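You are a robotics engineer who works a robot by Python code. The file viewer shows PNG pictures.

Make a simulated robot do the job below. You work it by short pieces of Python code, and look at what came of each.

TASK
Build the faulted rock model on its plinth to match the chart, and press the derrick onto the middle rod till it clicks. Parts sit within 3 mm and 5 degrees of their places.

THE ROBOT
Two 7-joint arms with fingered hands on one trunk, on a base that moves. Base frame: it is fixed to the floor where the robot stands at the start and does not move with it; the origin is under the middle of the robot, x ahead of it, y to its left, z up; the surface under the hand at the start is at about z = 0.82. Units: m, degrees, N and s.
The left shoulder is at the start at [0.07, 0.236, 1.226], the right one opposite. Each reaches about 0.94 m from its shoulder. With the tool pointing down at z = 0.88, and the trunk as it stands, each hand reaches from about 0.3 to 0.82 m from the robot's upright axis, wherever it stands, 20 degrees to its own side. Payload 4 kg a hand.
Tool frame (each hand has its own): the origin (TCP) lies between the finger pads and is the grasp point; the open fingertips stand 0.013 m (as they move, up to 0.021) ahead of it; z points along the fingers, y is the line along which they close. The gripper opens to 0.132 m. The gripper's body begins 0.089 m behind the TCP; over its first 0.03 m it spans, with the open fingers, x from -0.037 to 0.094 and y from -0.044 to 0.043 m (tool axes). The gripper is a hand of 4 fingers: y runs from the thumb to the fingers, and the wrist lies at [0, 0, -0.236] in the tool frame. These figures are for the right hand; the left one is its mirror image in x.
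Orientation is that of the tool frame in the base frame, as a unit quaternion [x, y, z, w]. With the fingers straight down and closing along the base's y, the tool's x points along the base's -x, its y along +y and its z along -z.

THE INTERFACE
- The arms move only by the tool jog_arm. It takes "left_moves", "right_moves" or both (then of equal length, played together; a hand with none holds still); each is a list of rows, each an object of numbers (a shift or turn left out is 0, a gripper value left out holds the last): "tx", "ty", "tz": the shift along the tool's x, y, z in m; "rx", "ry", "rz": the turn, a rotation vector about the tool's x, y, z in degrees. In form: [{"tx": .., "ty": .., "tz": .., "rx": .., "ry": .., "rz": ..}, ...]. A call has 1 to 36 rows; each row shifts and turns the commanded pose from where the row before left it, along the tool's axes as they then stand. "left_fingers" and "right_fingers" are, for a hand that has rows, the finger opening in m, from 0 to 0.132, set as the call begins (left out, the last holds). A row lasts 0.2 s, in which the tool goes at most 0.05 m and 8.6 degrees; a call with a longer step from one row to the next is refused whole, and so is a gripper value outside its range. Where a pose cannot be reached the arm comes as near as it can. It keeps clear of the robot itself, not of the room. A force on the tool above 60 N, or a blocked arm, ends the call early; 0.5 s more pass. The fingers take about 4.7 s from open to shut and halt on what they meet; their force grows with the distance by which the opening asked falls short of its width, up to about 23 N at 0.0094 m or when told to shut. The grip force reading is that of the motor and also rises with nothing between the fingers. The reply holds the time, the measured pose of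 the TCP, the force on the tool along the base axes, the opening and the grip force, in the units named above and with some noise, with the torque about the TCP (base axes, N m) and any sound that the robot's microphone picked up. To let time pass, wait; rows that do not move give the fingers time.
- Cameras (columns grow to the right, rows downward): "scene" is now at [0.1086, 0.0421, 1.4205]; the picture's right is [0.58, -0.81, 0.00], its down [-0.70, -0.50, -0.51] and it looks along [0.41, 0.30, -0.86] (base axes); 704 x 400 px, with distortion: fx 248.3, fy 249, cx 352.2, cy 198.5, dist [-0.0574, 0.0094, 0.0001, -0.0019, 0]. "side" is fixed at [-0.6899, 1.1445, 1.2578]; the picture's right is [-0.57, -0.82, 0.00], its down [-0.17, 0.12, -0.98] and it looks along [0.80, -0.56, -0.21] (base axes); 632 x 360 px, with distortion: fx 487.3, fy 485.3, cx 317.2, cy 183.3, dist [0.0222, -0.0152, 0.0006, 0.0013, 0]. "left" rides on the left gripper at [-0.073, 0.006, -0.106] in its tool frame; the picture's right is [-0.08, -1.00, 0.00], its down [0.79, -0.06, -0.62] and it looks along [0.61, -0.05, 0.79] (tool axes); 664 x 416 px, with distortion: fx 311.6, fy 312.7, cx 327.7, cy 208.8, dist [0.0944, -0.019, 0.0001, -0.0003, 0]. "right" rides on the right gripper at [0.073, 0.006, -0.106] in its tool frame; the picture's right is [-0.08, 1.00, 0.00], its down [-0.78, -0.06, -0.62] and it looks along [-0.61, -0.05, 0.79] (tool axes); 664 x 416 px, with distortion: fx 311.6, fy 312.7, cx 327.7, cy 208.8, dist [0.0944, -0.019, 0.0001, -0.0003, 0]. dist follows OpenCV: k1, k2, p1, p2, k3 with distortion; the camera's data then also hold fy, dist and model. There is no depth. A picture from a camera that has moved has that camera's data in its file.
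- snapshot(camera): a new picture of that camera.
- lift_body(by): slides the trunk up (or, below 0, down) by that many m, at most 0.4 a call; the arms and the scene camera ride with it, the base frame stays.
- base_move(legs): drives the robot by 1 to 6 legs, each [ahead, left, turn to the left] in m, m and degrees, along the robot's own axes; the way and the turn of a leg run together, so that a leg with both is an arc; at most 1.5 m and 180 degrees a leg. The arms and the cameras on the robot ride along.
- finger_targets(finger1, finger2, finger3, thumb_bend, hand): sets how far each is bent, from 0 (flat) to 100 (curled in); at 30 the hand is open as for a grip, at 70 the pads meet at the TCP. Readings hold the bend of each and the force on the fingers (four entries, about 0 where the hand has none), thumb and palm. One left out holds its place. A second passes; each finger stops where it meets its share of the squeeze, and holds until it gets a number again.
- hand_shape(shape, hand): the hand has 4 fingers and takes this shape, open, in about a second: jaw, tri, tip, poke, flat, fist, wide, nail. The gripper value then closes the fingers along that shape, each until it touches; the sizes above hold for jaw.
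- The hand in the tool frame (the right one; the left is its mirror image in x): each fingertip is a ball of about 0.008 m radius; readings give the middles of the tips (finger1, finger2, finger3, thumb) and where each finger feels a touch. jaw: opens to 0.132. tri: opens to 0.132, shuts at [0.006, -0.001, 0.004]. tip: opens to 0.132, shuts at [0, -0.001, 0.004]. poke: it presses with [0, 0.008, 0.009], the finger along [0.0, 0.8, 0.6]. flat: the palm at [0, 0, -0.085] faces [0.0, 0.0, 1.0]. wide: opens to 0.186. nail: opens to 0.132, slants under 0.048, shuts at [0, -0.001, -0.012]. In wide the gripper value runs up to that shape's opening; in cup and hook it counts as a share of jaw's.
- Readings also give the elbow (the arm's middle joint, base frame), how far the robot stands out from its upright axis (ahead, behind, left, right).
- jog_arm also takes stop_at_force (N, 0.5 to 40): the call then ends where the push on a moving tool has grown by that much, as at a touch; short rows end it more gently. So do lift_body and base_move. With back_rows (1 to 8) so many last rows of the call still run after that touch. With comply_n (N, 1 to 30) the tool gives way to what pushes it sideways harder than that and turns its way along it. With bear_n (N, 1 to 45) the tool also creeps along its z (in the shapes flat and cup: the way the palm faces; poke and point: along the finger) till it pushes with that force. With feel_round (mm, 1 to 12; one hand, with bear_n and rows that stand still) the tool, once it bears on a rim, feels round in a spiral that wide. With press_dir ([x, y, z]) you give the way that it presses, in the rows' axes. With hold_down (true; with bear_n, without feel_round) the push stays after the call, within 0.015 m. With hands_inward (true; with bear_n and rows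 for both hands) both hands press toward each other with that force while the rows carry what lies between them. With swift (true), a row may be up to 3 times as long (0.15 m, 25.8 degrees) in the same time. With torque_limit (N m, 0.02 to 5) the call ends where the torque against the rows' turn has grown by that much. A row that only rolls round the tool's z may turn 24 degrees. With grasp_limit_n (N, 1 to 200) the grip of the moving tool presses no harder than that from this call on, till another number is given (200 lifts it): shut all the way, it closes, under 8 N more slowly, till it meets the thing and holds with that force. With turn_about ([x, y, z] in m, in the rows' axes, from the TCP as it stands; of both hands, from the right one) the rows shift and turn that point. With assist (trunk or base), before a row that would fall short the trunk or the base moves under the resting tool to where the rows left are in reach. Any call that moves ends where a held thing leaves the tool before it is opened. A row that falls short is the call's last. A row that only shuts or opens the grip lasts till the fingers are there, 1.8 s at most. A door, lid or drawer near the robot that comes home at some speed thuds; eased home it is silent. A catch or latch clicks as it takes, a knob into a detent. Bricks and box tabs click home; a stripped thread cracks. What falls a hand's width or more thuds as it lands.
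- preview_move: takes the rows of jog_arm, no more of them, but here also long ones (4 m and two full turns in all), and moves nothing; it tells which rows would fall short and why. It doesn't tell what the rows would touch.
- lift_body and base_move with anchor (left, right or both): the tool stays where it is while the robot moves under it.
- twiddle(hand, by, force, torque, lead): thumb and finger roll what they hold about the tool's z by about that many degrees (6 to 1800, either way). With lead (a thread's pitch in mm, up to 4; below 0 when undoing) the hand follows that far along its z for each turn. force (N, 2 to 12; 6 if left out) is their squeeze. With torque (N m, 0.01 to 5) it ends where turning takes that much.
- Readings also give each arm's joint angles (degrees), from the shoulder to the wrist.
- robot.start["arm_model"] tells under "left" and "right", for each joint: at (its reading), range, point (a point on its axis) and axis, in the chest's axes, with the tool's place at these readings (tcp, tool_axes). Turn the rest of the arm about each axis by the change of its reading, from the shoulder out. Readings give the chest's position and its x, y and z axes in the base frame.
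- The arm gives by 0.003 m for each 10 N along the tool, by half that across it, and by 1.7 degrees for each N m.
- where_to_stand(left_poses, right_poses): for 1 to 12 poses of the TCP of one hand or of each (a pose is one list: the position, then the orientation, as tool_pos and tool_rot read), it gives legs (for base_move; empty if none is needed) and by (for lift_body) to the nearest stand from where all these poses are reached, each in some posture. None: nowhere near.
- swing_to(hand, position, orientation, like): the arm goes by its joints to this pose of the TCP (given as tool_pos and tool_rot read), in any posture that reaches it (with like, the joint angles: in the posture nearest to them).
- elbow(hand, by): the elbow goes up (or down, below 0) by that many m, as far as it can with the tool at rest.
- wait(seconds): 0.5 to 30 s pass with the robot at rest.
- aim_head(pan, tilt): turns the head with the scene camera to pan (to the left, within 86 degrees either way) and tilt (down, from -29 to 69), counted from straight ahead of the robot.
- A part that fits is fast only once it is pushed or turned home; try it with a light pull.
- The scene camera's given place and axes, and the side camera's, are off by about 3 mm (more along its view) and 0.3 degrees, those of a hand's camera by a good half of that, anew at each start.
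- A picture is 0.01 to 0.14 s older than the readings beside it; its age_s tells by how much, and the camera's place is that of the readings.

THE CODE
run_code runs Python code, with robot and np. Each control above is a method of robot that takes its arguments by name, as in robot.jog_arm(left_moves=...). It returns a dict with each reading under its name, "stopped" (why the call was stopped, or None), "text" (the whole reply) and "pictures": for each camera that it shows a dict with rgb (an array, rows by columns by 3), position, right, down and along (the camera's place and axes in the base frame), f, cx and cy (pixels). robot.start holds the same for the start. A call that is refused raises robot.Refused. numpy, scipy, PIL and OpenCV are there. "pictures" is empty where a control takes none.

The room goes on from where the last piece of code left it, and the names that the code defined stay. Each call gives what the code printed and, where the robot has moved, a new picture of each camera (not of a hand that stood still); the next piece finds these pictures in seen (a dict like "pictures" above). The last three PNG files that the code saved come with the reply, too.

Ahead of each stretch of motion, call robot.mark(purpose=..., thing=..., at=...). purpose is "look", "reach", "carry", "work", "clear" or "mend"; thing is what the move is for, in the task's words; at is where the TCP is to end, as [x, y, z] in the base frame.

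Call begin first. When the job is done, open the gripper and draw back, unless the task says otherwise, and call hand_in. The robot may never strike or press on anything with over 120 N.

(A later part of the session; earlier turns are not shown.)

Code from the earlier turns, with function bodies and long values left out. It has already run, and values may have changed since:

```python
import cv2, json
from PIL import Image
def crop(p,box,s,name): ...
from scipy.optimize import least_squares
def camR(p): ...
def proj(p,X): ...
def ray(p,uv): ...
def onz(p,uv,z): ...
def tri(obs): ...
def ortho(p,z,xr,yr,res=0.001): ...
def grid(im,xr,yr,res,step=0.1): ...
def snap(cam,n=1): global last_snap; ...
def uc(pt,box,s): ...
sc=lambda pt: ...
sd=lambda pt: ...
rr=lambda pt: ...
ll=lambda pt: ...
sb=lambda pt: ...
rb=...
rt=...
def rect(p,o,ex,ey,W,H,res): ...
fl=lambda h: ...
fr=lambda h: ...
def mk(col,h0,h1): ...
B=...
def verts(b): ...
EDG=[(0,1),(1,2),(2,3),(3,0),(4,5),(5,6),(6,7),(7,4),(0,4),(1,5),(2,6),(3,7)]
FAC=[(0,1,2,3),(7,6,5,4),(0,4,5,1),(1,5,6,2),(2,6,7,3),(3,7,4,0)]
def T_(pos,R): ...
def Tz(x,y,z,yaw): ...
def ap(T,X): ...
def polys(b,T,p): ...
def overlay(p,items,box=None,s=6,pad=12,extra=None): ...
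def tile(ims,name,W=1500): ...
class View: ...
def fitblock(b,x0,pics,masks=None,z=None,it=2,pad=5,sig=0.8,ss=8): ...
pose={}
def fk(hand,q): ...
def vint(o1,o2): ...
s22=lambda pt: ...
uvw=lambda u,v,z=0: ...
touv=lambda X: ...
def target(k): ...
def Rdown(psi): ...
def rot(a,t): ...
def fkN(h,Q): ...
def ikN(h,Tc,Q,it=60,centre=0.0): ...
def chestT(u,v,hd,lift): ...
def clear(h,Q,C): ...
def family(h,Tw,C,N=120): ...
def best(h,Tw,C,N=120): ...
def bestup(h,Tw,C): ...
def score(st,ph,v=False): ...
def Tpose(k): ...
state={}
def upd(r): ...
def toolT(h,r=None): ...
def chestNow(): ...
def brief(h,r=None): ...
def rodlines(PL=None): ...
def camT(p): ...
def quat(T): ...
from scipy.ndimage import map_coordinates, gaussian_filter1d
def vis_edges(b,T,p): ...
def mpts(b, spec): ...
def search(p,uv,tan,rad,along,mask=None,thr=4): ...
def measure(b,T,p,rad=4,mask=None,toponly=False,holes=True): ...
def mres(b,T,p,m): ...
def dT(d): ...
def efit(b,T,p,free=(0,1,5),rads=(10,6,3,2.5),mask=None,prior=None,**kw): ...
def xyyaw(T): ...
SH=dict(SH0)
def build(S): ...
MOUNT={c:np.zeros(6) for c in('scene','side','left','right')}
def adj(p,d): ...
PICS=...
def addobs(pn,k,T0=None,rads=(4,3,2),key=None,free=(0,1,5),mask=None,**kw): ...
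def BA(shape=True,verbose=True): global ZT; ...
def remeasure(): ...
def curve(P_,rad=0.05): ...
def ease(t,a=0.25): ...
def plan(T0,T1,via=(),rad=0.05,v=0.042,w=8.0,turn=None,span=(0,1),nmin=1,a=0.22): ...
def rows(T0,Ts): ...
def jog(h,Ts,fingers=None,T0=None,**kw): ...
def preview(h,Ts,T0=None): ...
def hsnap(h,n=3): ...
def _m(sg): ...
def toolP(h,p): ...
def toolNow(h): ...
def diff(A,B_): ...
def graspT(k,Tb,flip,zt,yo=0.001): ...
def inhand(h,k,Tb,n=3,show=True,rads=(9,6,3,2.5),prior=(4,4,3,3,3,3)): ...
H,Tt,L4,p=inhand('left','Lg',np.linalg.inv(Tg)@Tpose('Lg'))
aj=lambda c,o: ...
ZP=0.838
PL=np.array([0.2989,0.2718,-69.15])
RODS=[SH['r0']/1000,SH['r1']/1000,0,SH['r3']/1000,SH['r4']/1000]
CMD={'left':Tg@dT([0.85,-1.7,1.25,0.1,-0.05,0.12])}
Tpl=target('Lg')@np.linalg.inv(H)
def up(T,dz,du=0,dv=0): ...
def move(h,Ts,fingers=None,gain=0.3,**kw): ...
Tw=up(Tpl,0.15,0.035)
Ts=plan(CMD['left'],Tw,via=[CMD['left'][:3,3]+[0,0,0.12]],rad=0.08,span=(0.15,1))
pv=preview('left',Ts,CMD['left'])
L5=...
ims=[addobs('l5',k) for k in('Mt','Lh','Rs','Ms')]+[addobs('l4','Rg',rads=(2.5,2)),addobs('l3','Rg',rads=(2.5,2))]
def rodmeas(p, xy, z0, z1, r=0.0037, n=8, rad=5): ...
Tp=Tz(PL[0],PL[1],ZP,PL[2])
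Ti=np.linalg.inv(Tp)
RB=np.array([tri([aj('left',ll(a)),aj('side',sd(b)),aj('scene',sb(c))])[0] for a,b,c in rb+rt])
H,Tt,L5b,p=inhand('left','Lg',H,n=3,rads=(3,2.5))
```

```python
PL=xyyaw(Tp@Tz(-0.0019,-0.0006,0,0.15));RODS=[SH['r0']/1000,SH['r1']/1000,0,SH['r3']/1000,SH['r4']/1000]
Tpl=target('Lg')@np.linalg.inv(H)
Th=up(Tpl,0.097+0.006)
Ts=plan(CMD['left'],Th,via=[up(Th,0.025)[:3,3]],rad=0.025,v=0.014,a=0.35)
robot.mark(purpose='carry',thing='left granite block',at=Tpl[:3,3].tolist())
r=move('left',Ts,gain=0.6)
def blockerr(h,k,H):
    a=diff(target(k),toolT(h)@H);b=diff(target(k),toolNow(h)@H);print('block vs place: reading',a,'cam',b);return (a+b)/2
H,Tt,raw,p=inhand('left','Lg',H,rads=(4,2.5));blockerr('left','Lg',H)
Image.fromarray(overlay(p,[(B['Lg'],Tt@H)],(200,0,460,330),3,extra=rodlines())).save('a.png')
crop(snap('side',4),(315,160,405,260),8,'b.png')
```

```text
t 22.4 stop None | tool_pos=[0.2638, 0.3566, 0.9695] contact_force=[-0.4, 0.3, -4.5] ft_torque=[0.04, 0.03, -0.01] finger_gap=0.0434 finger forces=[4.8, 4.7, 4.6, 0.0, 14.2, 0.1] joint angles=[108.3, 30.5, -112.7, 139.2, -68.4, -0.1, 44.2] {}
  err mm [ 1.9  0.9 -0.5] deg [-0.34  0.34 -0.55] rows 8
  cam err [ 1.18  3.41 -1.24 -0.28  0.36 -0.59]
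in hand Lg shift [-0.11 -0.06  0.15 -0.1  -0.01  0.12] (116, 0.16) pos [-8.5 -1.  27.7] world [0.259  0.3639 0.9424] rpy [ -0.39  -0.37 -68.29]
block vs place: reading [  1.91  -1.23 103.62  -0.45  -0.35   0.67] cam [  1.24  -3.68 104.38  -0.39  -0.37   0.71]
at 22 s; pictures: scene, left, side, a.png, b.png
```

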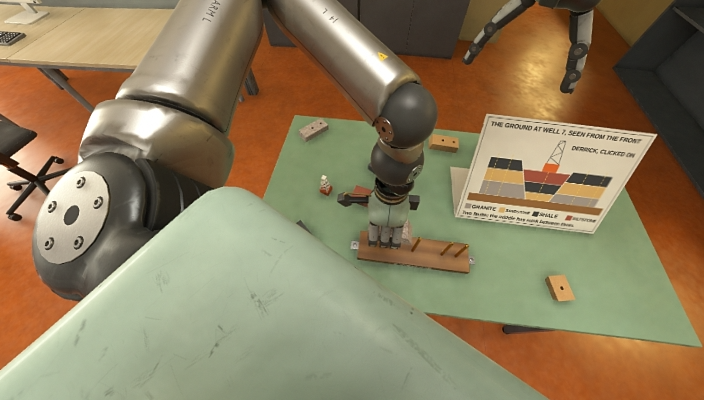

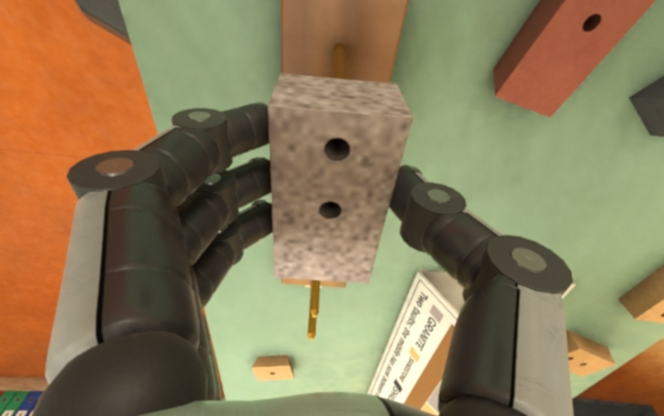

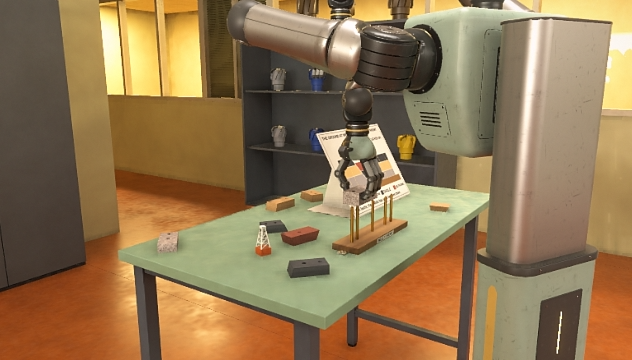

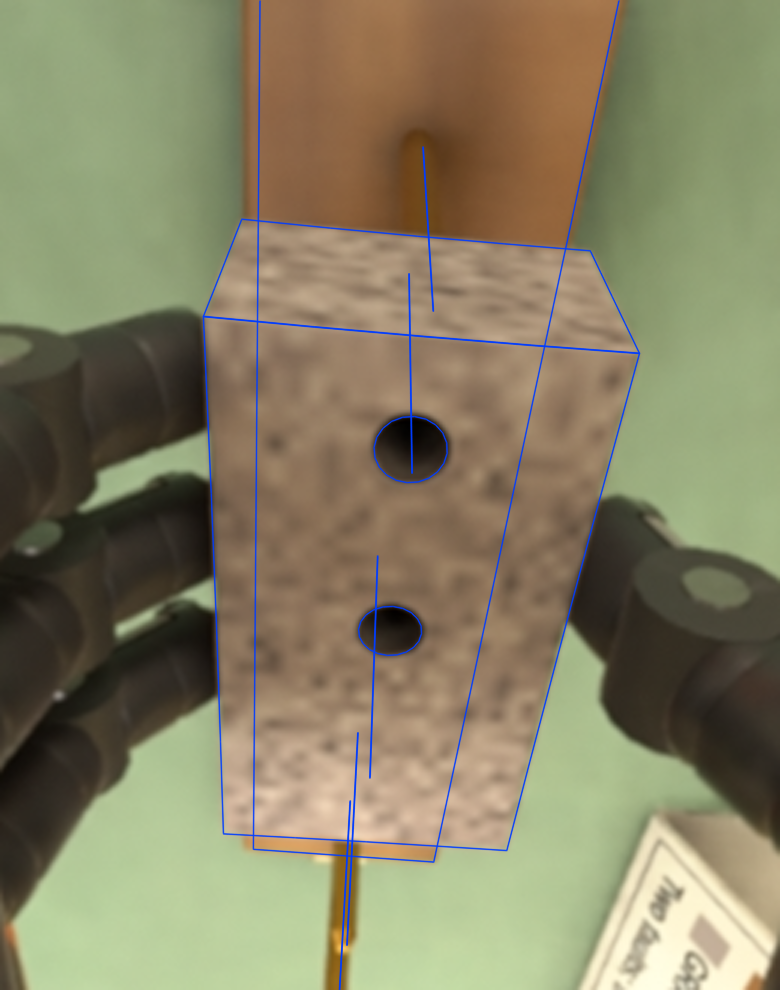

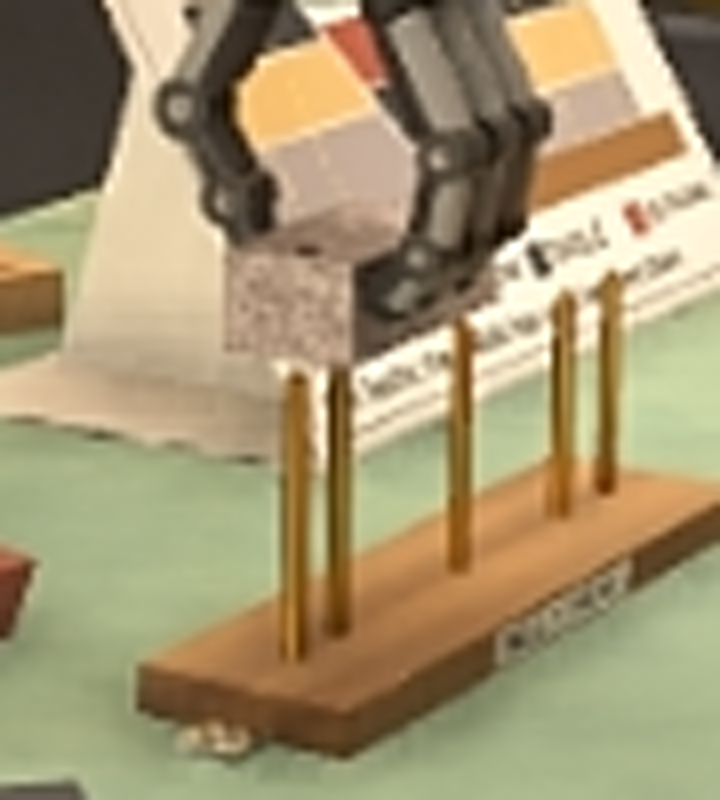

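```python
print(state['chest position'],state['right_tool_pos'])
for i in range(2):
    r=upd(robot.wait(seconds=0.7));print(r['time'],r['chest position'],r['right_tool_pos'],r['left_contact_force']);blockerr('left','Lg',H)
H,Tt,raw,p=inhand('left','Lg',H,rads=(4,2.5))
Image.fromarray(overlay(p,[(B['Lg'],Tt@H)],(260,0,430,110),7,extra=rodlines())).save('a.png')
```

```text
[-0.082, 0.2778, 1.296] [0.4731, 0.2554, 1.2732]
23.1 [-0.0819, 0.2776, 1.296] [0.4732, 0.2552, 1.2731] [0.4, 0.0, -3.5]
block vs place: reading [  2.15  -1.43 103.72  -0.45  -0.35   0.67] cam [  1.39  -3.87 104.45  -0.42  -0.35   0.68]
23.8 [-0.0819, 0.2776, 1.296] [0.4732, 0.2552, 1.2731] [1.1, 0.1, -3.7]
block vs place: reading [  2.19  -1.34 103.72  -0.45  -0.35   0.67] cam [  1.39  -3.85 104.45  -0.42  -0.35   0.69]
in hand Lg shift [-0.   -0.    0.01 -0.    0.03 -0.  ] (116, 0.14) pos [-8.5 -1.  27.7] world [0.2589 0.3637 0.9425] rpy [ -0.43  -0.32 -68.32]
at 24 s; pictures: scene, side, a.png
```

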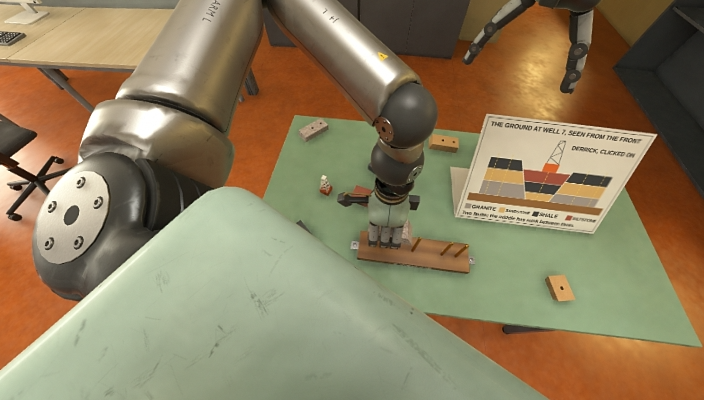

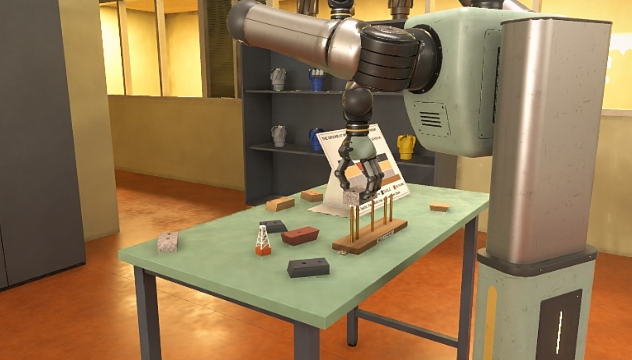

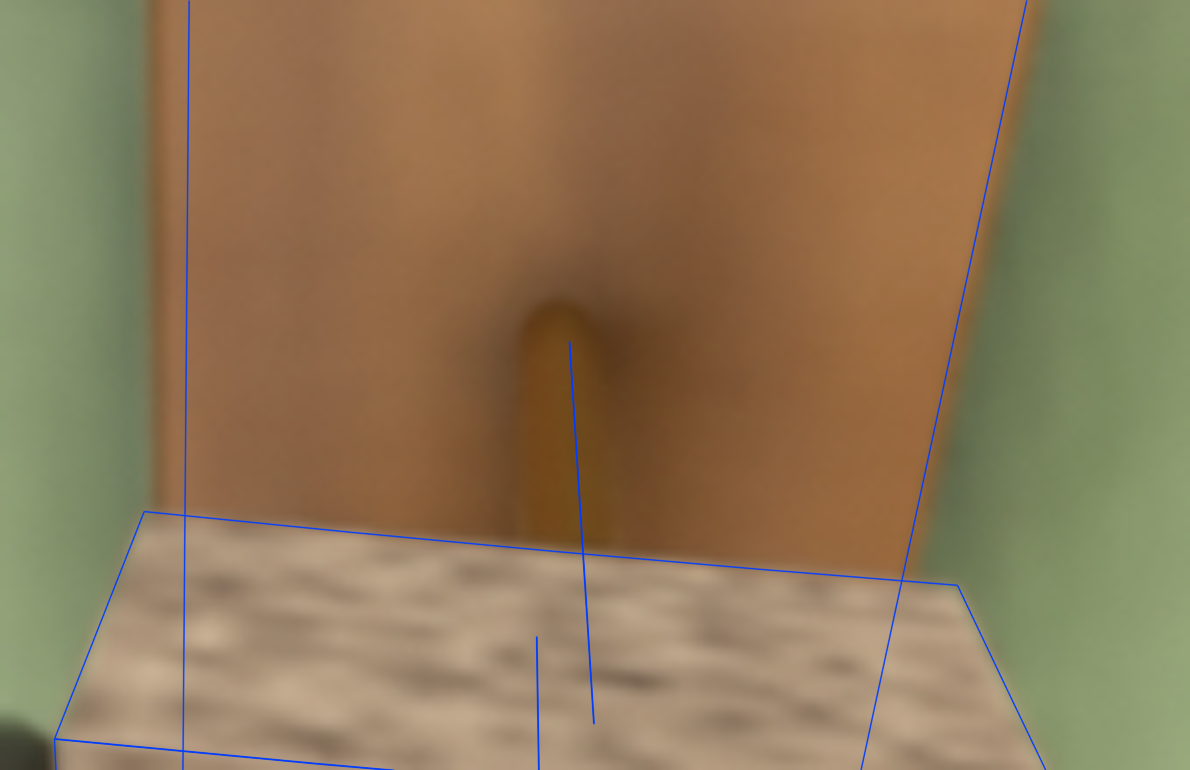

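```python
B['P']=dict(prof=np.array([(-.149,-.018),(.151,-.018),(.151,0),(-.149,0)]),holes=np.array([]),s0=0,h0=0,H=0,dep=0.080,hr=0.004)
placed=[]
def inside_hit(b,T,o,X):
    # does the segment o->X pass through the block?
    Vv=ap(T,verts(b));c=Vv.mean(0);t0=np.zeros(len(X));t1=np.ones(len(X))-0.002/np.linalg.norm(X-o,axis=1)
    for f in FAC:
        q=Vv[list(f)];n=np.cross(q[1]-q[0],q[2]-q[1]);n/=np.linalg.norm(n);n*=np.sign(n@(q.mean(0)-c))
        den=(X-o)@n;num=(q[0]-o)@n-0.0003;t=num/np.where(np.abs(den)<1e-9,1e-9,den)
        t1=np.where(den>0,np.minimum(t1,t),t1);t0=np.where(den<0,np.maximum(t0,t),t0)
    return t0<t1
def handmask(h,p,held=None):
    m=np.ones(p['rgb'].shape[:2],np.uint8)
    for poly in([(278,95),(160,100),(55,160),(20,416),(235,416),(215,310),(278,235)],[(385,158),(470,175),(580,245),(590,416),(430,416),(450,310),(385,240)],[(0,392),(664,392),(664,416),(0,416)]):
        q=np.array(poly)
        if h=='right':q[:,0]=656-q[:,0]
        cv2.fillPoly(m,[q.astype(np.int32)],0)
    if held is not None:
        hm=np.zeros_like(m);cv2.fillConvexPoly(hm,cv2.convexHull(proj(p,ap(held[1],verts(held[0]))).astype(np.int32)),1);m[cv2.dilate(hm,np.ones((7,7),np.uint8))>0]=0
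    return m>0
def modelpts():
    X=[];D=[];W=[]
    for k in ['P']+placed:
        b=B[k];T=target(k);Vv=ap(T,verts(b))
        for e in EDG:
            if e[0] in FAC[4] and e[1] in FAC[4]:
                d=Vv[e[1]]-Vv[e[0]];L=np.linalg.norm(d)
                for t in np.arange(0.004,L-0.003,0.004):X.append(Vv[e[0]]+d/L*t);D.append(d/L);W.append(1 if k=='P' else 0.6)
    Tp=target('P')
    for j,s in enumerate(RODS):
        col='LLMRR'[j];z=max([0]+[B[k]['h0']+B[k]['H'] for k in placed if k[0]==col])
        for a in np.linspace(0,2*np.pi,24,endpoint=False):
            X.append(ap(Tp,[s+RR*np.cos(a),RR*np.sin(a),z])[0]);D.append(Tp[:3,:3]@[-np.sin(a),np.cos(a),0]);W.append(-1.0 if z==0 else 0)
    return np.array(X),np.array(D),np.array(W)
RR=0.0037
def modelfit(h,p,held=None,name=None,box=(180,0,480,350)):
    X,D,W=modelpts();o=np.array(p['position']);out=np.cross(D,[0,0,1]);vv=o-X;vv[:,2]=0;vv/=np.linalg.norm(vv,axis=1,keepdims=True)
    ok=(W>0)|((W<0)&((out*vv).sum(1)>-0.1))
    for k in placed: ok&=~inside_hit(B[k],target(k),o,X)
    X,D,W=X[ok],D[ok],np.abs(W[ok]);mask=handmask(h,p,held);d=np.zeros(3);Rp=target('P')[:3,:3]
    for rad in(6,4,2.5):
        Xs=X+Rp@d/1000;uv=proj(p,Xs);tan=proj(p,Xs+D*1e-4)-uv;tan/=np.linalg.norm(tan,axis=1,keepdims=True)+1e-12
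        m=search(p,uv,tan,rad,1.0,mask);k=m[:,0].astype(int)
        f=lambda x:np.r_[((proj(p,X[k]+Rp@x/1000)-m[:,1:3])*m[:,3:5]).sum(1)*W[k],x/[4,4,1]*0.5]
        r=least_squares(f,d,loss='soft_l1' if rad>3 else 'cauchy',f_scale=0.5);d=r.x
    sd_=np.sqrt(np.diag(np.linalg.inv(r.jac.T@r.jac)))*0.6
    print('model in picture',d.round(2),'sd',sd_.round(2),len(k),np.median(np.abs(r.fun)).round(2))
    if name:
        s=3;im=overlay(p,[held] if held else [],box,s,extra=[e+Rp@d/1000 for e in rodlines()[:5]])
        for a,b in zip(proj(p,X[k]+Rp@d/1000),m[:,1:3]):
            for q,c in((a,(0,60,255)),(b,(255,0,0))):cv2.circle(im,tuple(np.round((q-box[:2]+0.5)*s-0.5).astype(int).tolist()),2,c,-1)
        Image.fromarray(im).save(name)
    return d
def relerr(h,k,H,name='a.png'):
    H,Tt,raw,p=inhand(h,k,H,rads=(4,2.5));d=modelfit(h,p,(B[k],Tt@H),name)
    Tt2=T_(-target('P')[:3,:3]@d/1000,np.eye(3))@Tt
    print('block vs place (visual)',diff(target(k),Tt2@H));return H,Tt2
H,Tv=relerr('left','Lg',H)
```

```text
in hand Lg shift [ 0.   -0.01 -0.01 -0.02 -0.03 -0.  ] (116, 0.16) pos [-8.5 -1.  27.7] world [0.2589 0.3637 0.9425] rpy [ -0.45  -0.34 -68.32]
model in picture [ 0.58 -1.16 -2.16] sd [0.22 0.1  0.66] 31 0.11
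block vs place (visual) [  0.8   -2.7  106.62  -0.45  -0.35   0.68]
at 24 s; pictures: a.png
```

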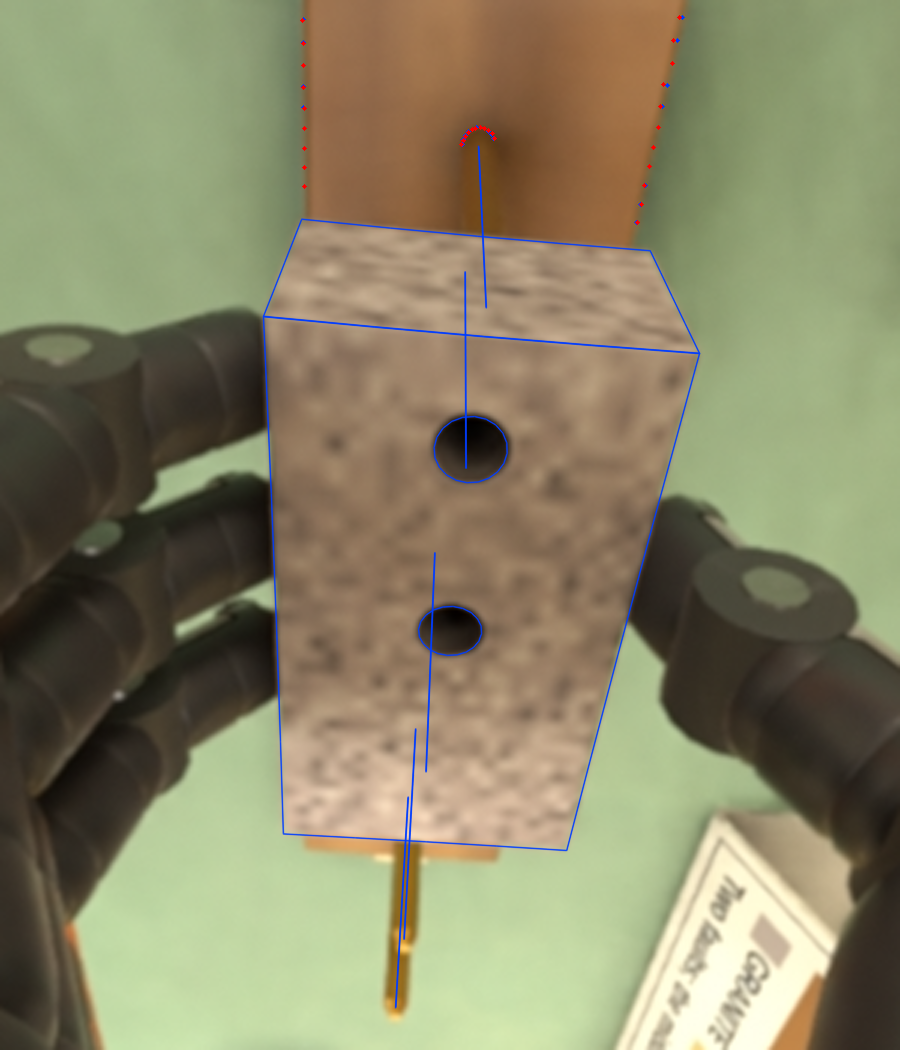

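```python
Tv[2,3]=toolT('left')[2,3]+0.0005;Tv=T_(target('P')[:3,:3]@[0.0003,0.0002,0],np.eye(3))@Tv
CMD['left']=Tv;Tpl=target('Lg')@np.linalg.inv(H)
Ts=[up(Tpl,z) for z in(0.102,0.100,0.098,0.0955,0.093,0.09,0.086,0.081,0.076)]
r=move('left',Ts,gain=0,stop_at_force=6)
H,Tv=relerr('left','Lg',H)
```

```text
t 26.0 stop None | tool_pos=[0.2634, 0.3583, 0.9421] contact_force=[0.9, 0.2, -3.3] ft_torque=[0.02, -0.02, 0.0] finger_gap=0.0434 finger forces=[4.7, 4.6, 4.4, 0.0, 14.9, 0.0] joint angles=[104.5, 29.0, -115.2, 137.1, -68.1, -4.8, 42.2] {}
  err mm [ 0.   0.7 -0.3] deg [ 0.15 -0.37  0.16] rows 9
  cam err [-0.53  0.83 -0.14  0.19 -0.22  0.18]
in hand Lg shift [ 0.07  0.12  0.08 -0.1  -0.15  0.05] (114, 0.15) pos [-8.4 -1.1 27.6] world [0.2612 0.3667 0.9142] rpy [  0.1    0.07 -69.13]
model in picture [ 0.   -0.81 -0.1 ] sd [0.24 0.1  0.28] 77 0.27
block vs place (visual) [-0.57  0.22 76.34  0.1   0.07 -0.13]
at 26 s; pictures: scene, left, side, a.png
```

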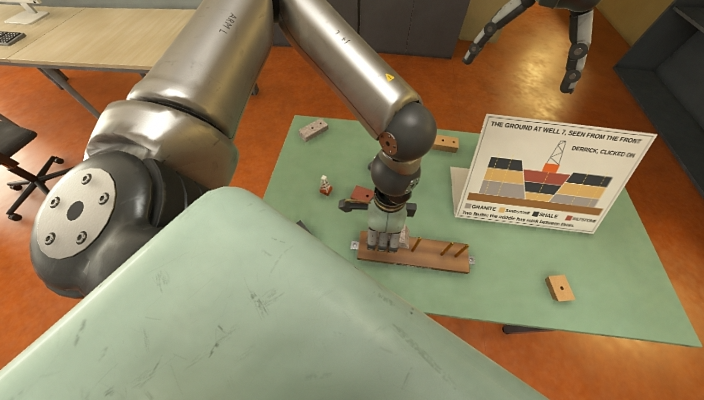

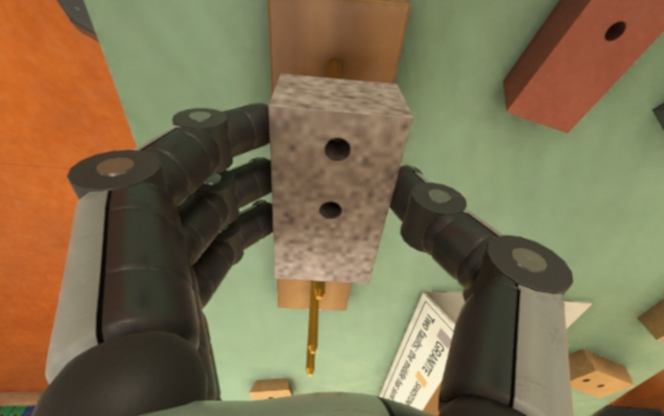

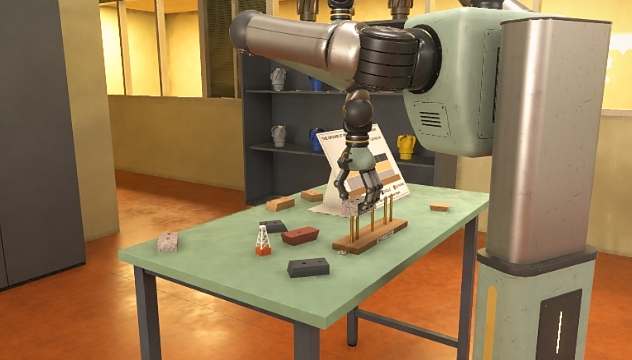

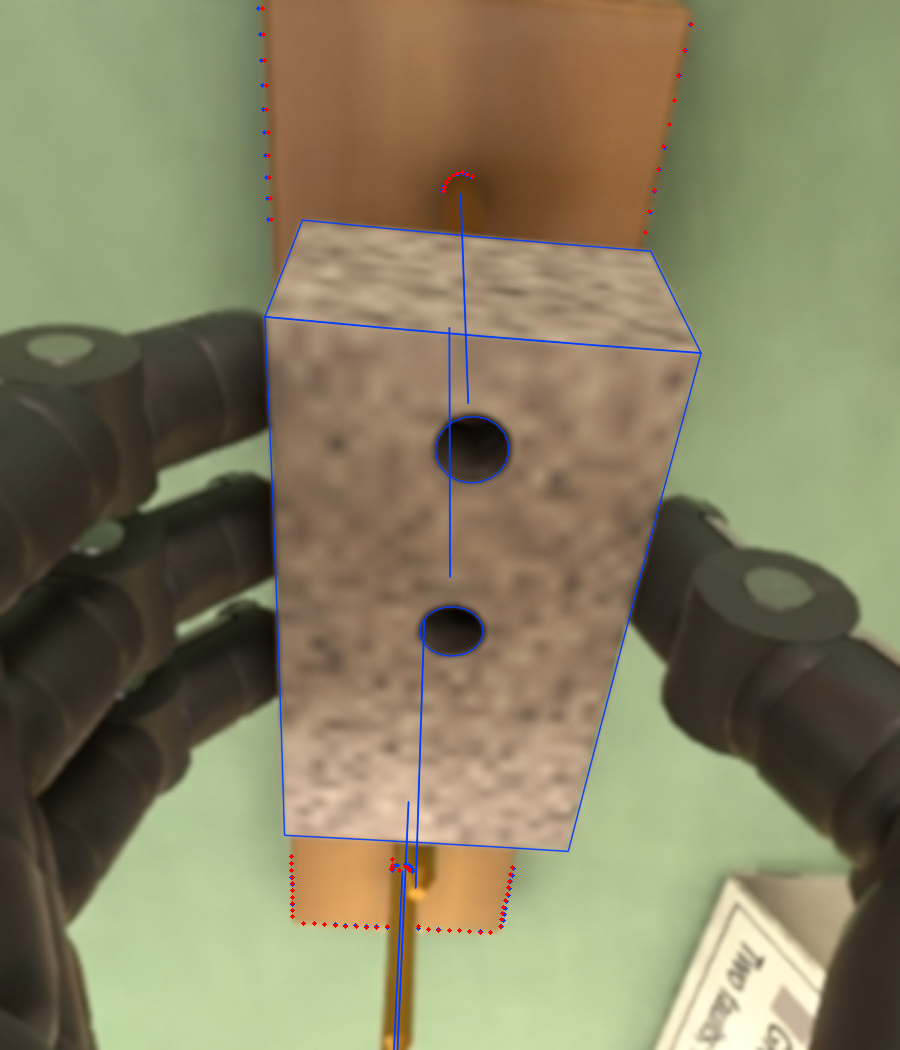

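```python
def downrows(Tpl,z0,zend=-0.003):
    zs=[];z=z0
    while z>zend+1e-6:
        z=max(zend,z-(0.005 if z>0.008 else 0.002));zs.append(z)
    return [up(Tpl,z) for z in zs]
r=move('left',downrows(Tpl,0.076),gain=0,stop_at_force=6)
H,Tv=relerr('left','Lg',H);blockerr('left','Lg',H)
```

```text
t 30.7 stop stopped in row 19 (left hand): the force on the tool changed by as much as was asked; the commanded pose now lies on the row's line, as far along as the tool got | tool_pos=[0.2634, 0.3582, 0.8657] contact_force=[0.0, -1.2, -2.3] ft_torque=[0.0, 0.02, -0.02] finger_gap=0.0434 finger forces=[5.1, 4.8, 4.8, 0.0, 14.1, 0.0] joint angles=[94.5, 27.0, -121.5, 129.8, -63.6, -15.7, 35.8] {}
  err mm [ 0.2  0.7 -2.9] deg [ 0.15 -0.37  0.16] rows 19
in hand Lg shift [ 0.01 -0.06  0.06 -0.19  0.1  -0.25] (99, 0.18) pos [-8.4 -1.  27.5] world [0.2608 0.3665 0.8379] rpy [ -0.19   0.21 -69.39]
model in picture [-0.43 -0.85 -1.45] sd [0.06 0.05 0.17] 151 0.15
block vs place (visual) [-0.14 -0.16  1.31 -0.19  0.21 -0.39]
block vs place: reading [ 0.01 -0.56  0.07 -0.14  0.32 -0.37] cam [-0.57 -1.01 -0.14 -0.19  0.21 -0.39]
at 31 s; pictures: scene, left, side, a.png
```

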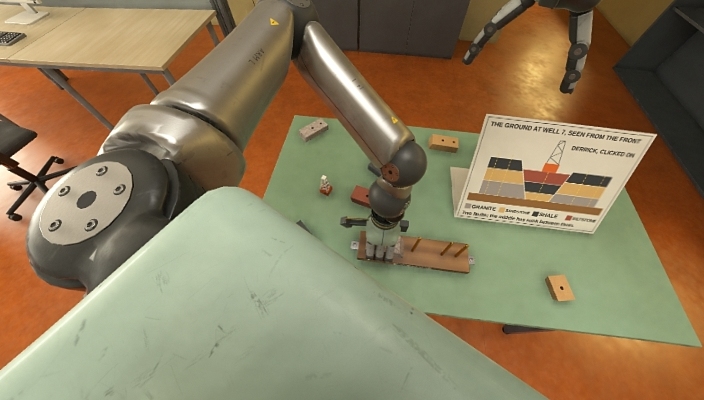

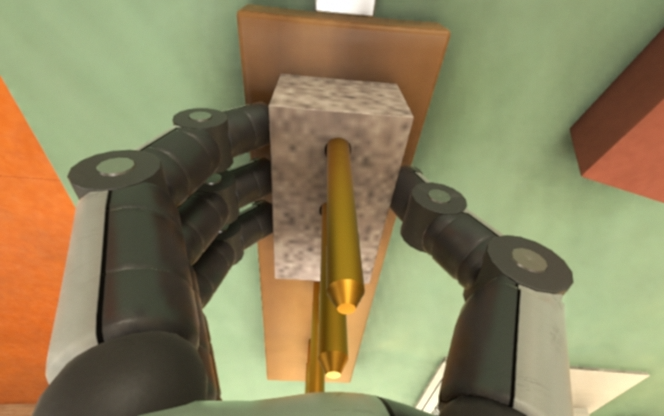

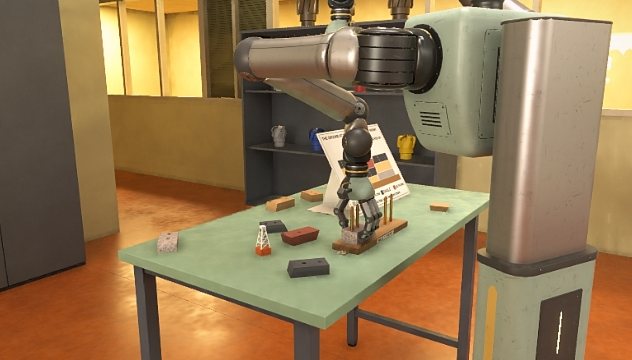

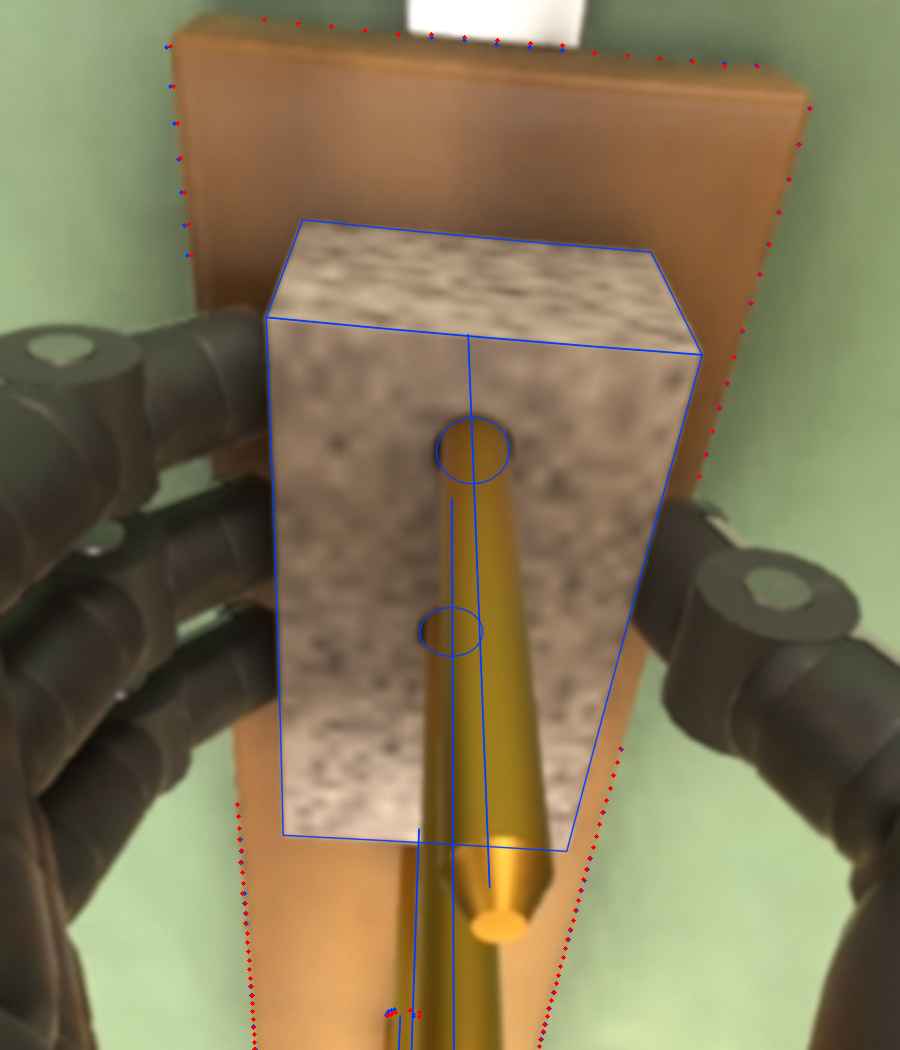

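```python
raw,p=hsnap('left');Tb=toolP('left',raw)@H
print(ap(np.linalg.inv(Tb@Tz(-B['Lg']['s0'],0,0,0)),onz(p,[uc(q,(180,0),3) for q in((169,33),(812,97))]+[(267,379),(351,383)],Tb[2,3]))*1000)
placed.append('Lg');PL=xyyaw(target('P')@Tz(-0.0001,-0.0007,0,0))
def relook(k,n=3):
    ps=adj(snap('scene',n),MOUNT['scene']);T,d,q=efit(B[k],Tpose(k),ps,rads=(2,2),prior=(2,2,4));print('scene check',k,d[[0,1,5]].round(1),q)
relook('Rg')
def release(h,thing,op=0.066):
    robot.mark(purpose='clear',thing=thing,at=up(CMD[h],0.1)[:3,3].tolist())
    r=upd(robot.jog_arm(**{h+'_moves':[{}],h+'_fingers':op}));brief(h)
Th=graspT('Rg',Tpose('Rg'),0,0.065);c=CMD['left'][:3,3]
Ts=plan(CMD['left'],Th,via=[[c[0],c[1],0.995],up(Th,0.075)[:3,3]],rad=[0.04,0.07],span=(0.3,1))
pv=preview('left',Ts,CMD['left'])
if 'every row' in pv['text']:
    release('left','left granite block')
    robot.mark(purpose='reach',thing='right granite block',at=up(Th,-0.045)[:3,3].tolist())
    r=move('left',Ts,gain=0.5)
    raw,p=hsnap('left');T,d,q=efit(B['Rg'],Tpose('Rg'),p,prior=(8,8,8));print(d,q)
    Image.fromarray(overlay(p,[(B['Rg'],T)],s=3,pad=30)).save('a.png')
```

```text
[[-146.2512  -39.2882   -0.3037]
 [-146.4969   39.2815   -0.0388]
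 [ 150.5355  -37.476     0.7889]
 [ 151.7749   42.3885    1.0636]]
scene check Rg [0.9 0.4 0.3] (22, 0.06)
every row is in reach
left fingertips at the last pose, as now bent (base frame): [[0.528, 0.745, 0.879], [0.549, 0.737, 0.879], [0.57, 0.728, 0.879], [0.571, 0.793, 0.881]]
t 32.1 stop None | tool_pos=[0.2631, 0.3582, 0.8655] contact_force=[-0.1, 0.1, 0.3] ft_torque=[0.01, -0.02, -0.01] finger_gap=0.065 finger forces=[0.0, 0.0, 0.1, 0.0, 0.0, 0.0] joint angles=[94.4, 27.0, -121.5, 129.9, -63.6, -15.9, 35.8] {}
t 36.8 stop None | tool_pos=[0.5599, 0.7624, 0.8849] contact_force=[0.3, -0.3, 0.5] ft_torque=[-0.01, 0.02, 0.0] finger_gap=0.0653 finger forces=[0.0, 0.1, 0.0, 0.0, 0.1, 0.1] joint angles=[93.7, 48.7, -125.5, 50.7, -64.8, 22.2, -8.7] {}
  err mm [1.5 1.  0.4] deg [-0.34  0.06  0.15] rows 21
  cam err [ 1.    0.78  0.12 -0.28  0.18  0.13]
[0.1764 0.27   0.     0.     0.     0.0148] (92, 0.38)
at 37 s; pictures: scene, left, side, a.png
```

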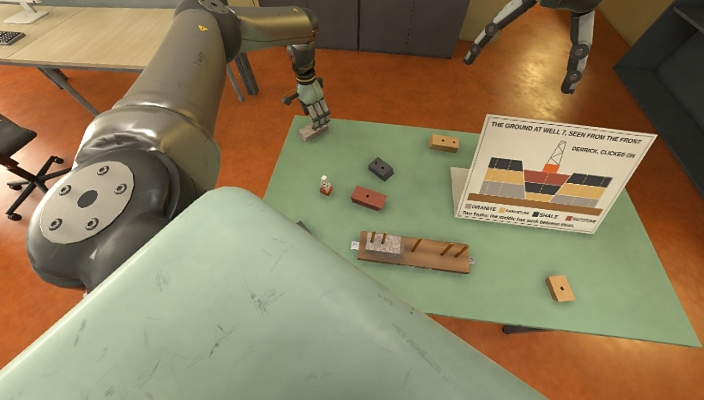

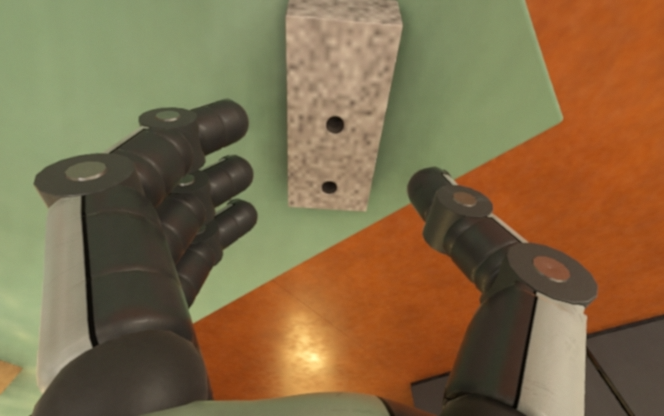

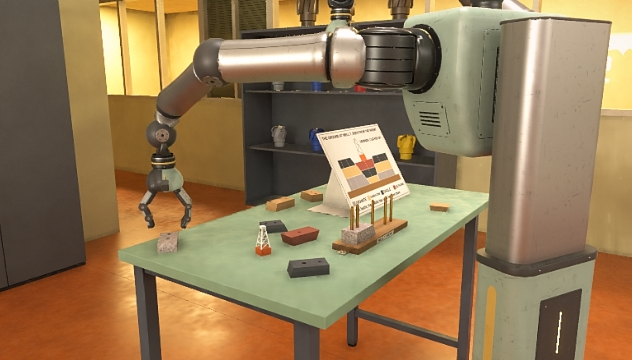

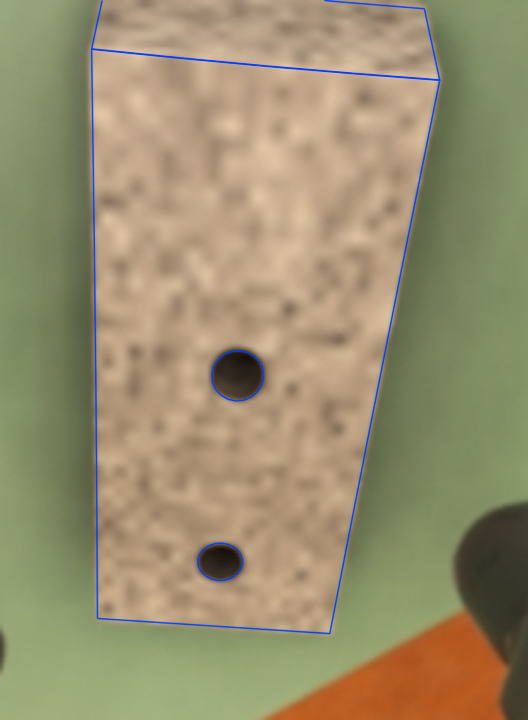

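```python
B['P'].update(prof=np.array([(-.1464,-.018),(.151,-.018),(.151,0),(-.1464,0)]),dep=0.0792)
ZG={'Rg':0.019,'Ms':0.0175,'Ls':0.024,'Rs':0.024,'Lh':0.020,'Rh':0.020,'Mh':0.020,'Mt':0.022}
def grab(h,k,T,flip,thing,force=15):
    pose[k]=xyyaw(T);Tg=graspT(k,Tpose(k),flip,ZG[k])
    robot.mark(purpose='reach',thing=thing,at=Tg[:3,3].tolist())
    r=move(h,plan(CMD[h],Tg,via=[up(Tg,0.022)[:3,3]],rad=0.012,v=0.008,span=(0,0.7)),gain=0.3,stop_at_force=5)
    if r['stopped']:return None
    r=upd(robot.jog_arm(**{h+'_moves':[{}],h+'_fingers':0.0},grasp_limit_n=force));brief(h);print(r.get(h+'_touch'))
    H,Tt,raw,p=inhand(h,k,np.linalg.inv(Tg)@Tpose(k))
    Image.fromarray(overlay(p,[(B[k],Tt@H)],s=3,pad=30)).save('a.png')
    return H
H=grab('left','Rg',T,0,'right granite block')
CMD['right']=toolT('right')
for flip,turn in((1,39),(0,219)):
    Tg=graspT('Ms',Tpose('Ms'),flip,0.0175);Tq=graspT('Ms',target('Ms'),flip,0.0175)
    for T_x in(Tg,up(Tq,0.115),Tq):
        Q=family('right',T_x,chestNow(),200);Q=Q[(Q[:,4]<-30)&(Q[:,0]>40)];print(flip,len(Q),Q.min(0).round() if len(Q) else None,Q.max(0).round() if len(Q) else None)
```

```text
t 39.4 stop None | tool_pos=[0.5608, 0.765, 0.8383] contact_force=[-0.3, -0.4, -0.2] ft_torque=[0.01, -0.03, 0.0] finger_gap=0.0653 finger forces=[0.1, 0.2, 0.0, 0.0, 0.0, 0.1] joint angles=[86.8, 45.8, -125.1, 44.5, -59.9, 24.1, -9.0] {}
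  err mm [ 1.3 -1.5  1. ] deg [-0.32  0.18  0.3 ] rows 8
  cam err [ 0.67 -1.38  0.83 -0.36  0.25  0.21]
t 41.7 stop None | tool_pos=[0.5604, 0.7651, 0.8381] contact_force=[0.8, -0.2, 1.0] ft_torque=[0.01, 0.0, -0.02] finger_gap=0.0435 finger forces=[4.9, 4.5, 4.4, 0.0, 14.0, 0.0] joint angles=[86.8, 46.0, -125.0, 44.9, -59.9, 23.8, -8.8] {}
[[-0.0228, 0.025, 0.0051], [-0.0001, 0.0241, 0.0054], [0.0231, 0.023, 0.0049], [-0.0003, -0.0236, 0.0033]]
in hand Rg shift [-1.17  0.16  1.59  0.1   0.    0.5 ] (113, 0.19) pos [ 9.  -1.2 17.4] world [0.5685 0.7628 0.8209] rpy [ -0.24  -0.23 -20.94]
1 37 [  61.   39. -147.   88.  -84.  -18.   -5.] [107.  52. -72.  96. -43.   8.  15.]
1 18 [  93.    5. -104.  111.  -84.    1.  167.] [102.   6. -95. 112. -73.   6. 169.]
1 28 [  75.   -7. -130.  101.  -84.  -16.  158.] [105.   6. -97. 106. -46.   3. 172.]
0 10 [  97.   39. -147.   94.  -56.    3. -172.] [ 107.   47. -129.   96.  -43.    8. -165.]
0 33 [  93.   -9. -131.  111.  -84.    1.  -13.] [129.   6. -95. 116. -33.  18.   2.]
0 27 [  75.  -14. -138.  101.  -84.  -16.  -22.] [112.   6. -97. 108. -34.   6.  -2.]
at 42 s; pictures: scene, left, side, a.png
```

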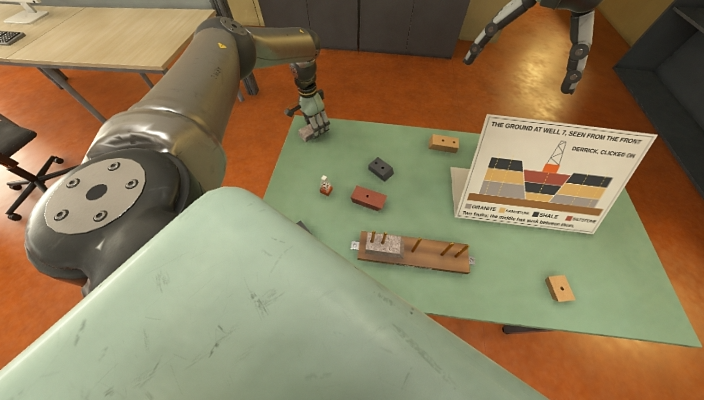

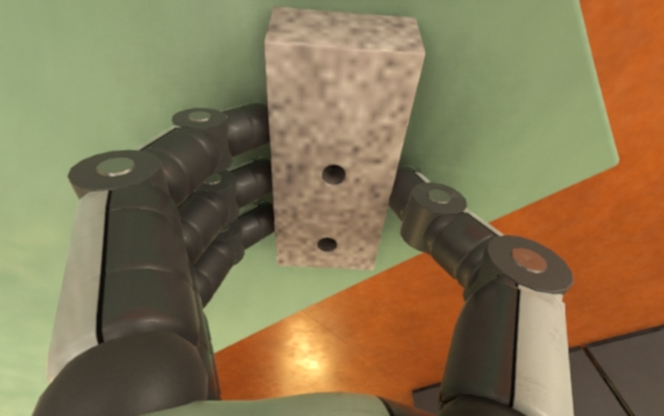

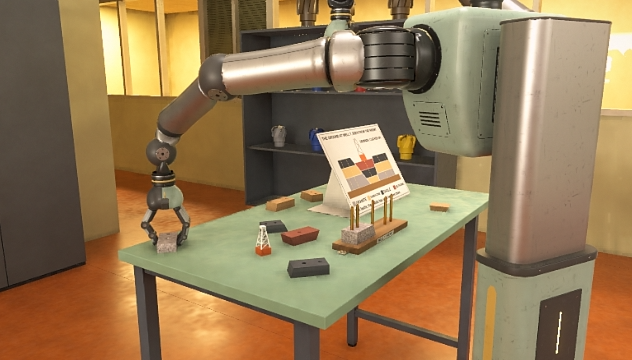

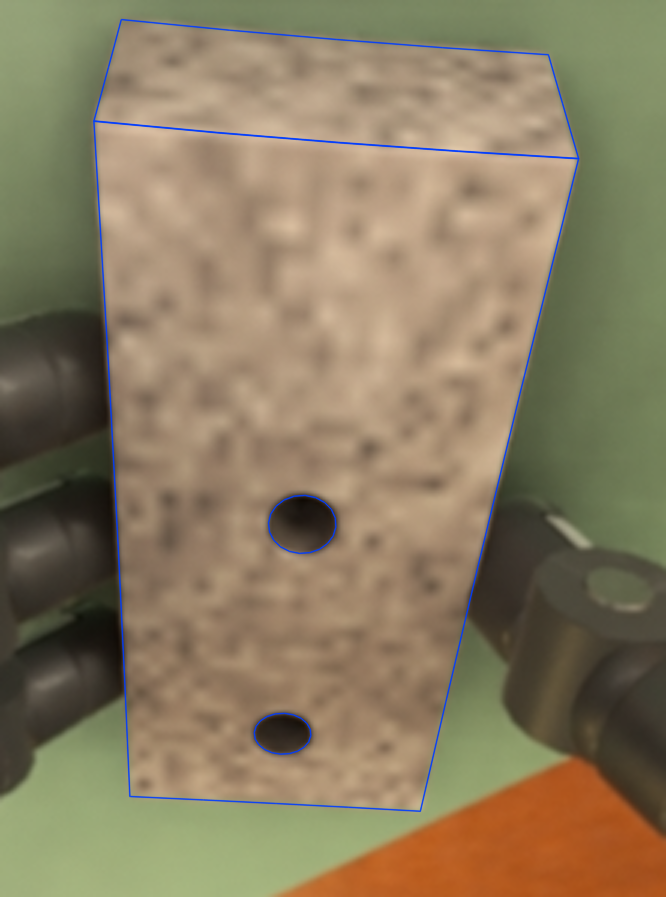

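```python
def pad2(a,b):
    n=max(len(a),len(b));return a+[a[-1]]*(n-len(a)),b+[b[-1]]*(n-len(b))
def preview2(TL_,TR_):
    TL_,TR_=pad2(TL_,TR_)
    if len(TL_)>36: k=(len(TL_)-1)%2;TL_,TR_=TL_[k::2],TR_[k::2]
    r=robot.preview_move(left_moves=rows(CMD['left'],TL_),right_moves=rows(CMD['right'],TR_));print(r['text']);return r
def move2(TL_,TR_,gain=0.5,**kw):
    TL_,TR_=pad2(TL_,TR_);a,b=rows(CMD['left'],TL_),rows(CMD['right'],TR_)
    for i in range(0,len(a),36):
        r=upd(robot.jog_arm(left_moves=a[i:i+36],right_moves=b[i:i+36],**kw))
        if r['stopped']:break
    for h,T in(('left',TL_[-1]),('right',TR_[-1])):
        brief(h);a,b=diff(T,toolT(h)),diff(T,toolNow(h));print('  err',a,b);e=(a+b)/2
        CMD[h]=T@dT(e*(1 if np.abs(e[:3]).max()>3.5 or r['stopped'] else gain))
    return r
Tpl=target('Rg')@np.linalg.inv(H);Th=up(Tpl,0.085+0.008);c=CMD['left'][:3,3]
TsL=plan(CMD['left'],Th,via=[c+[0,0,0.13],up(Th,0.04,0.09,0.03)[:3,3],up(Th,0.03)[:3,3]],rad=[0.08,0.06,0.03],span=(0.12,0.8),a=0.28)
TgR=graspT('Ms',Tpose('Ms'),1,0.07)
TsR=plan(CMD['right'],TgR,via=[up(TgR,0.12)[:3,3]],rad=0.1,nmin=len(TsL)-3)
pv=preview2(TsL,TsR)
if 'every row' in pv['text']:
    robot.mark(purpose='carry',thing='right granite block',at=Tpl[:3,3].tolist())
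    r=move2(TsL,TsR,right_fingers=0.066)
    H,Tv=relerr('left','Rg',H);blockerr('left','Rg',H)
```

```text
every row is in reach
left fingertips at the last pose, as now bent (base frame): [[0.292, 0.202, 0.94], [0.3, 0.18, 0.94], [0.309, 0.159, 0.94], [0.357, 0.202, 0.942]]
right fingertips at the last pose, as now bent (base frame): [[0.329, -0.06, 0.885], [0.348, -0.048, 0.885], [0.368, -0.036, 0.885], [0.426, -0.175, 0.886]]
t 47.7 stop None | tool_pos=[0.3298, 0.1902, 0.9454] contact_force=[-0.3, -0.1, -2.9] ft_torque=[-0.01, -0.05, -0.01] finger_gap=0.0431 finger forces=[4.8, 4.3, 4.4, 0.1, 13.7, 0.0] joint angles=[102.2, 3.8, -109.9, 104.9, -68.4, 6.8, 37.4] {}
  err [ 1.08 -1.97  3.01  0.01  0.06 -0.12] [ 2.87 -1.04  3.22  0.02  0.07 -0.12]
t 47.7 stop None | tool_pos=[0.3877, -0.1102, 0.8909] contact_force=[-0.2, 0.0, -0.1] ft_torque=[-0.01, 0.0, 0.0] finger_gap=0.0654 finger forces=[0.1, 0.0, 0.0, 0.0, 0.1, 0.0] joint angles=[102.4, 50.4, -125.1, 99.7, -63.5, 3.5, 9.6] {}
  err [ 1.83  1.22 -0.58 -0.11 -0.03  0.03] [ 0.89  0.12 -0.88 -0.19 -0.09  0.05]
in hand Rg shift [-0.03 -0.18 -0.07 -0.44 -0.36 -0.05] (112, 0.18) pos [ 9.  -1.  17.5] world [0.3336 0.1801 0.9277] rpy [ -0.42  -0.43 -68.92]
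model in picture [ 0.   -0.24 -0.  ] sd [4.8  0.43 1.2 ] 1 0.0
block vs place (visual) [ 2.87  1.09 89.73 -0.42 -0.43  0.08]
block vs place: reading [ 1.09  1.79 89.93 -0.43 -0.42  0.07] cam [ 2.87  0.85 89.72 -0.42 -0.43  0.08]
at 48 s; pictures: scene, right, left, side, a.png
```

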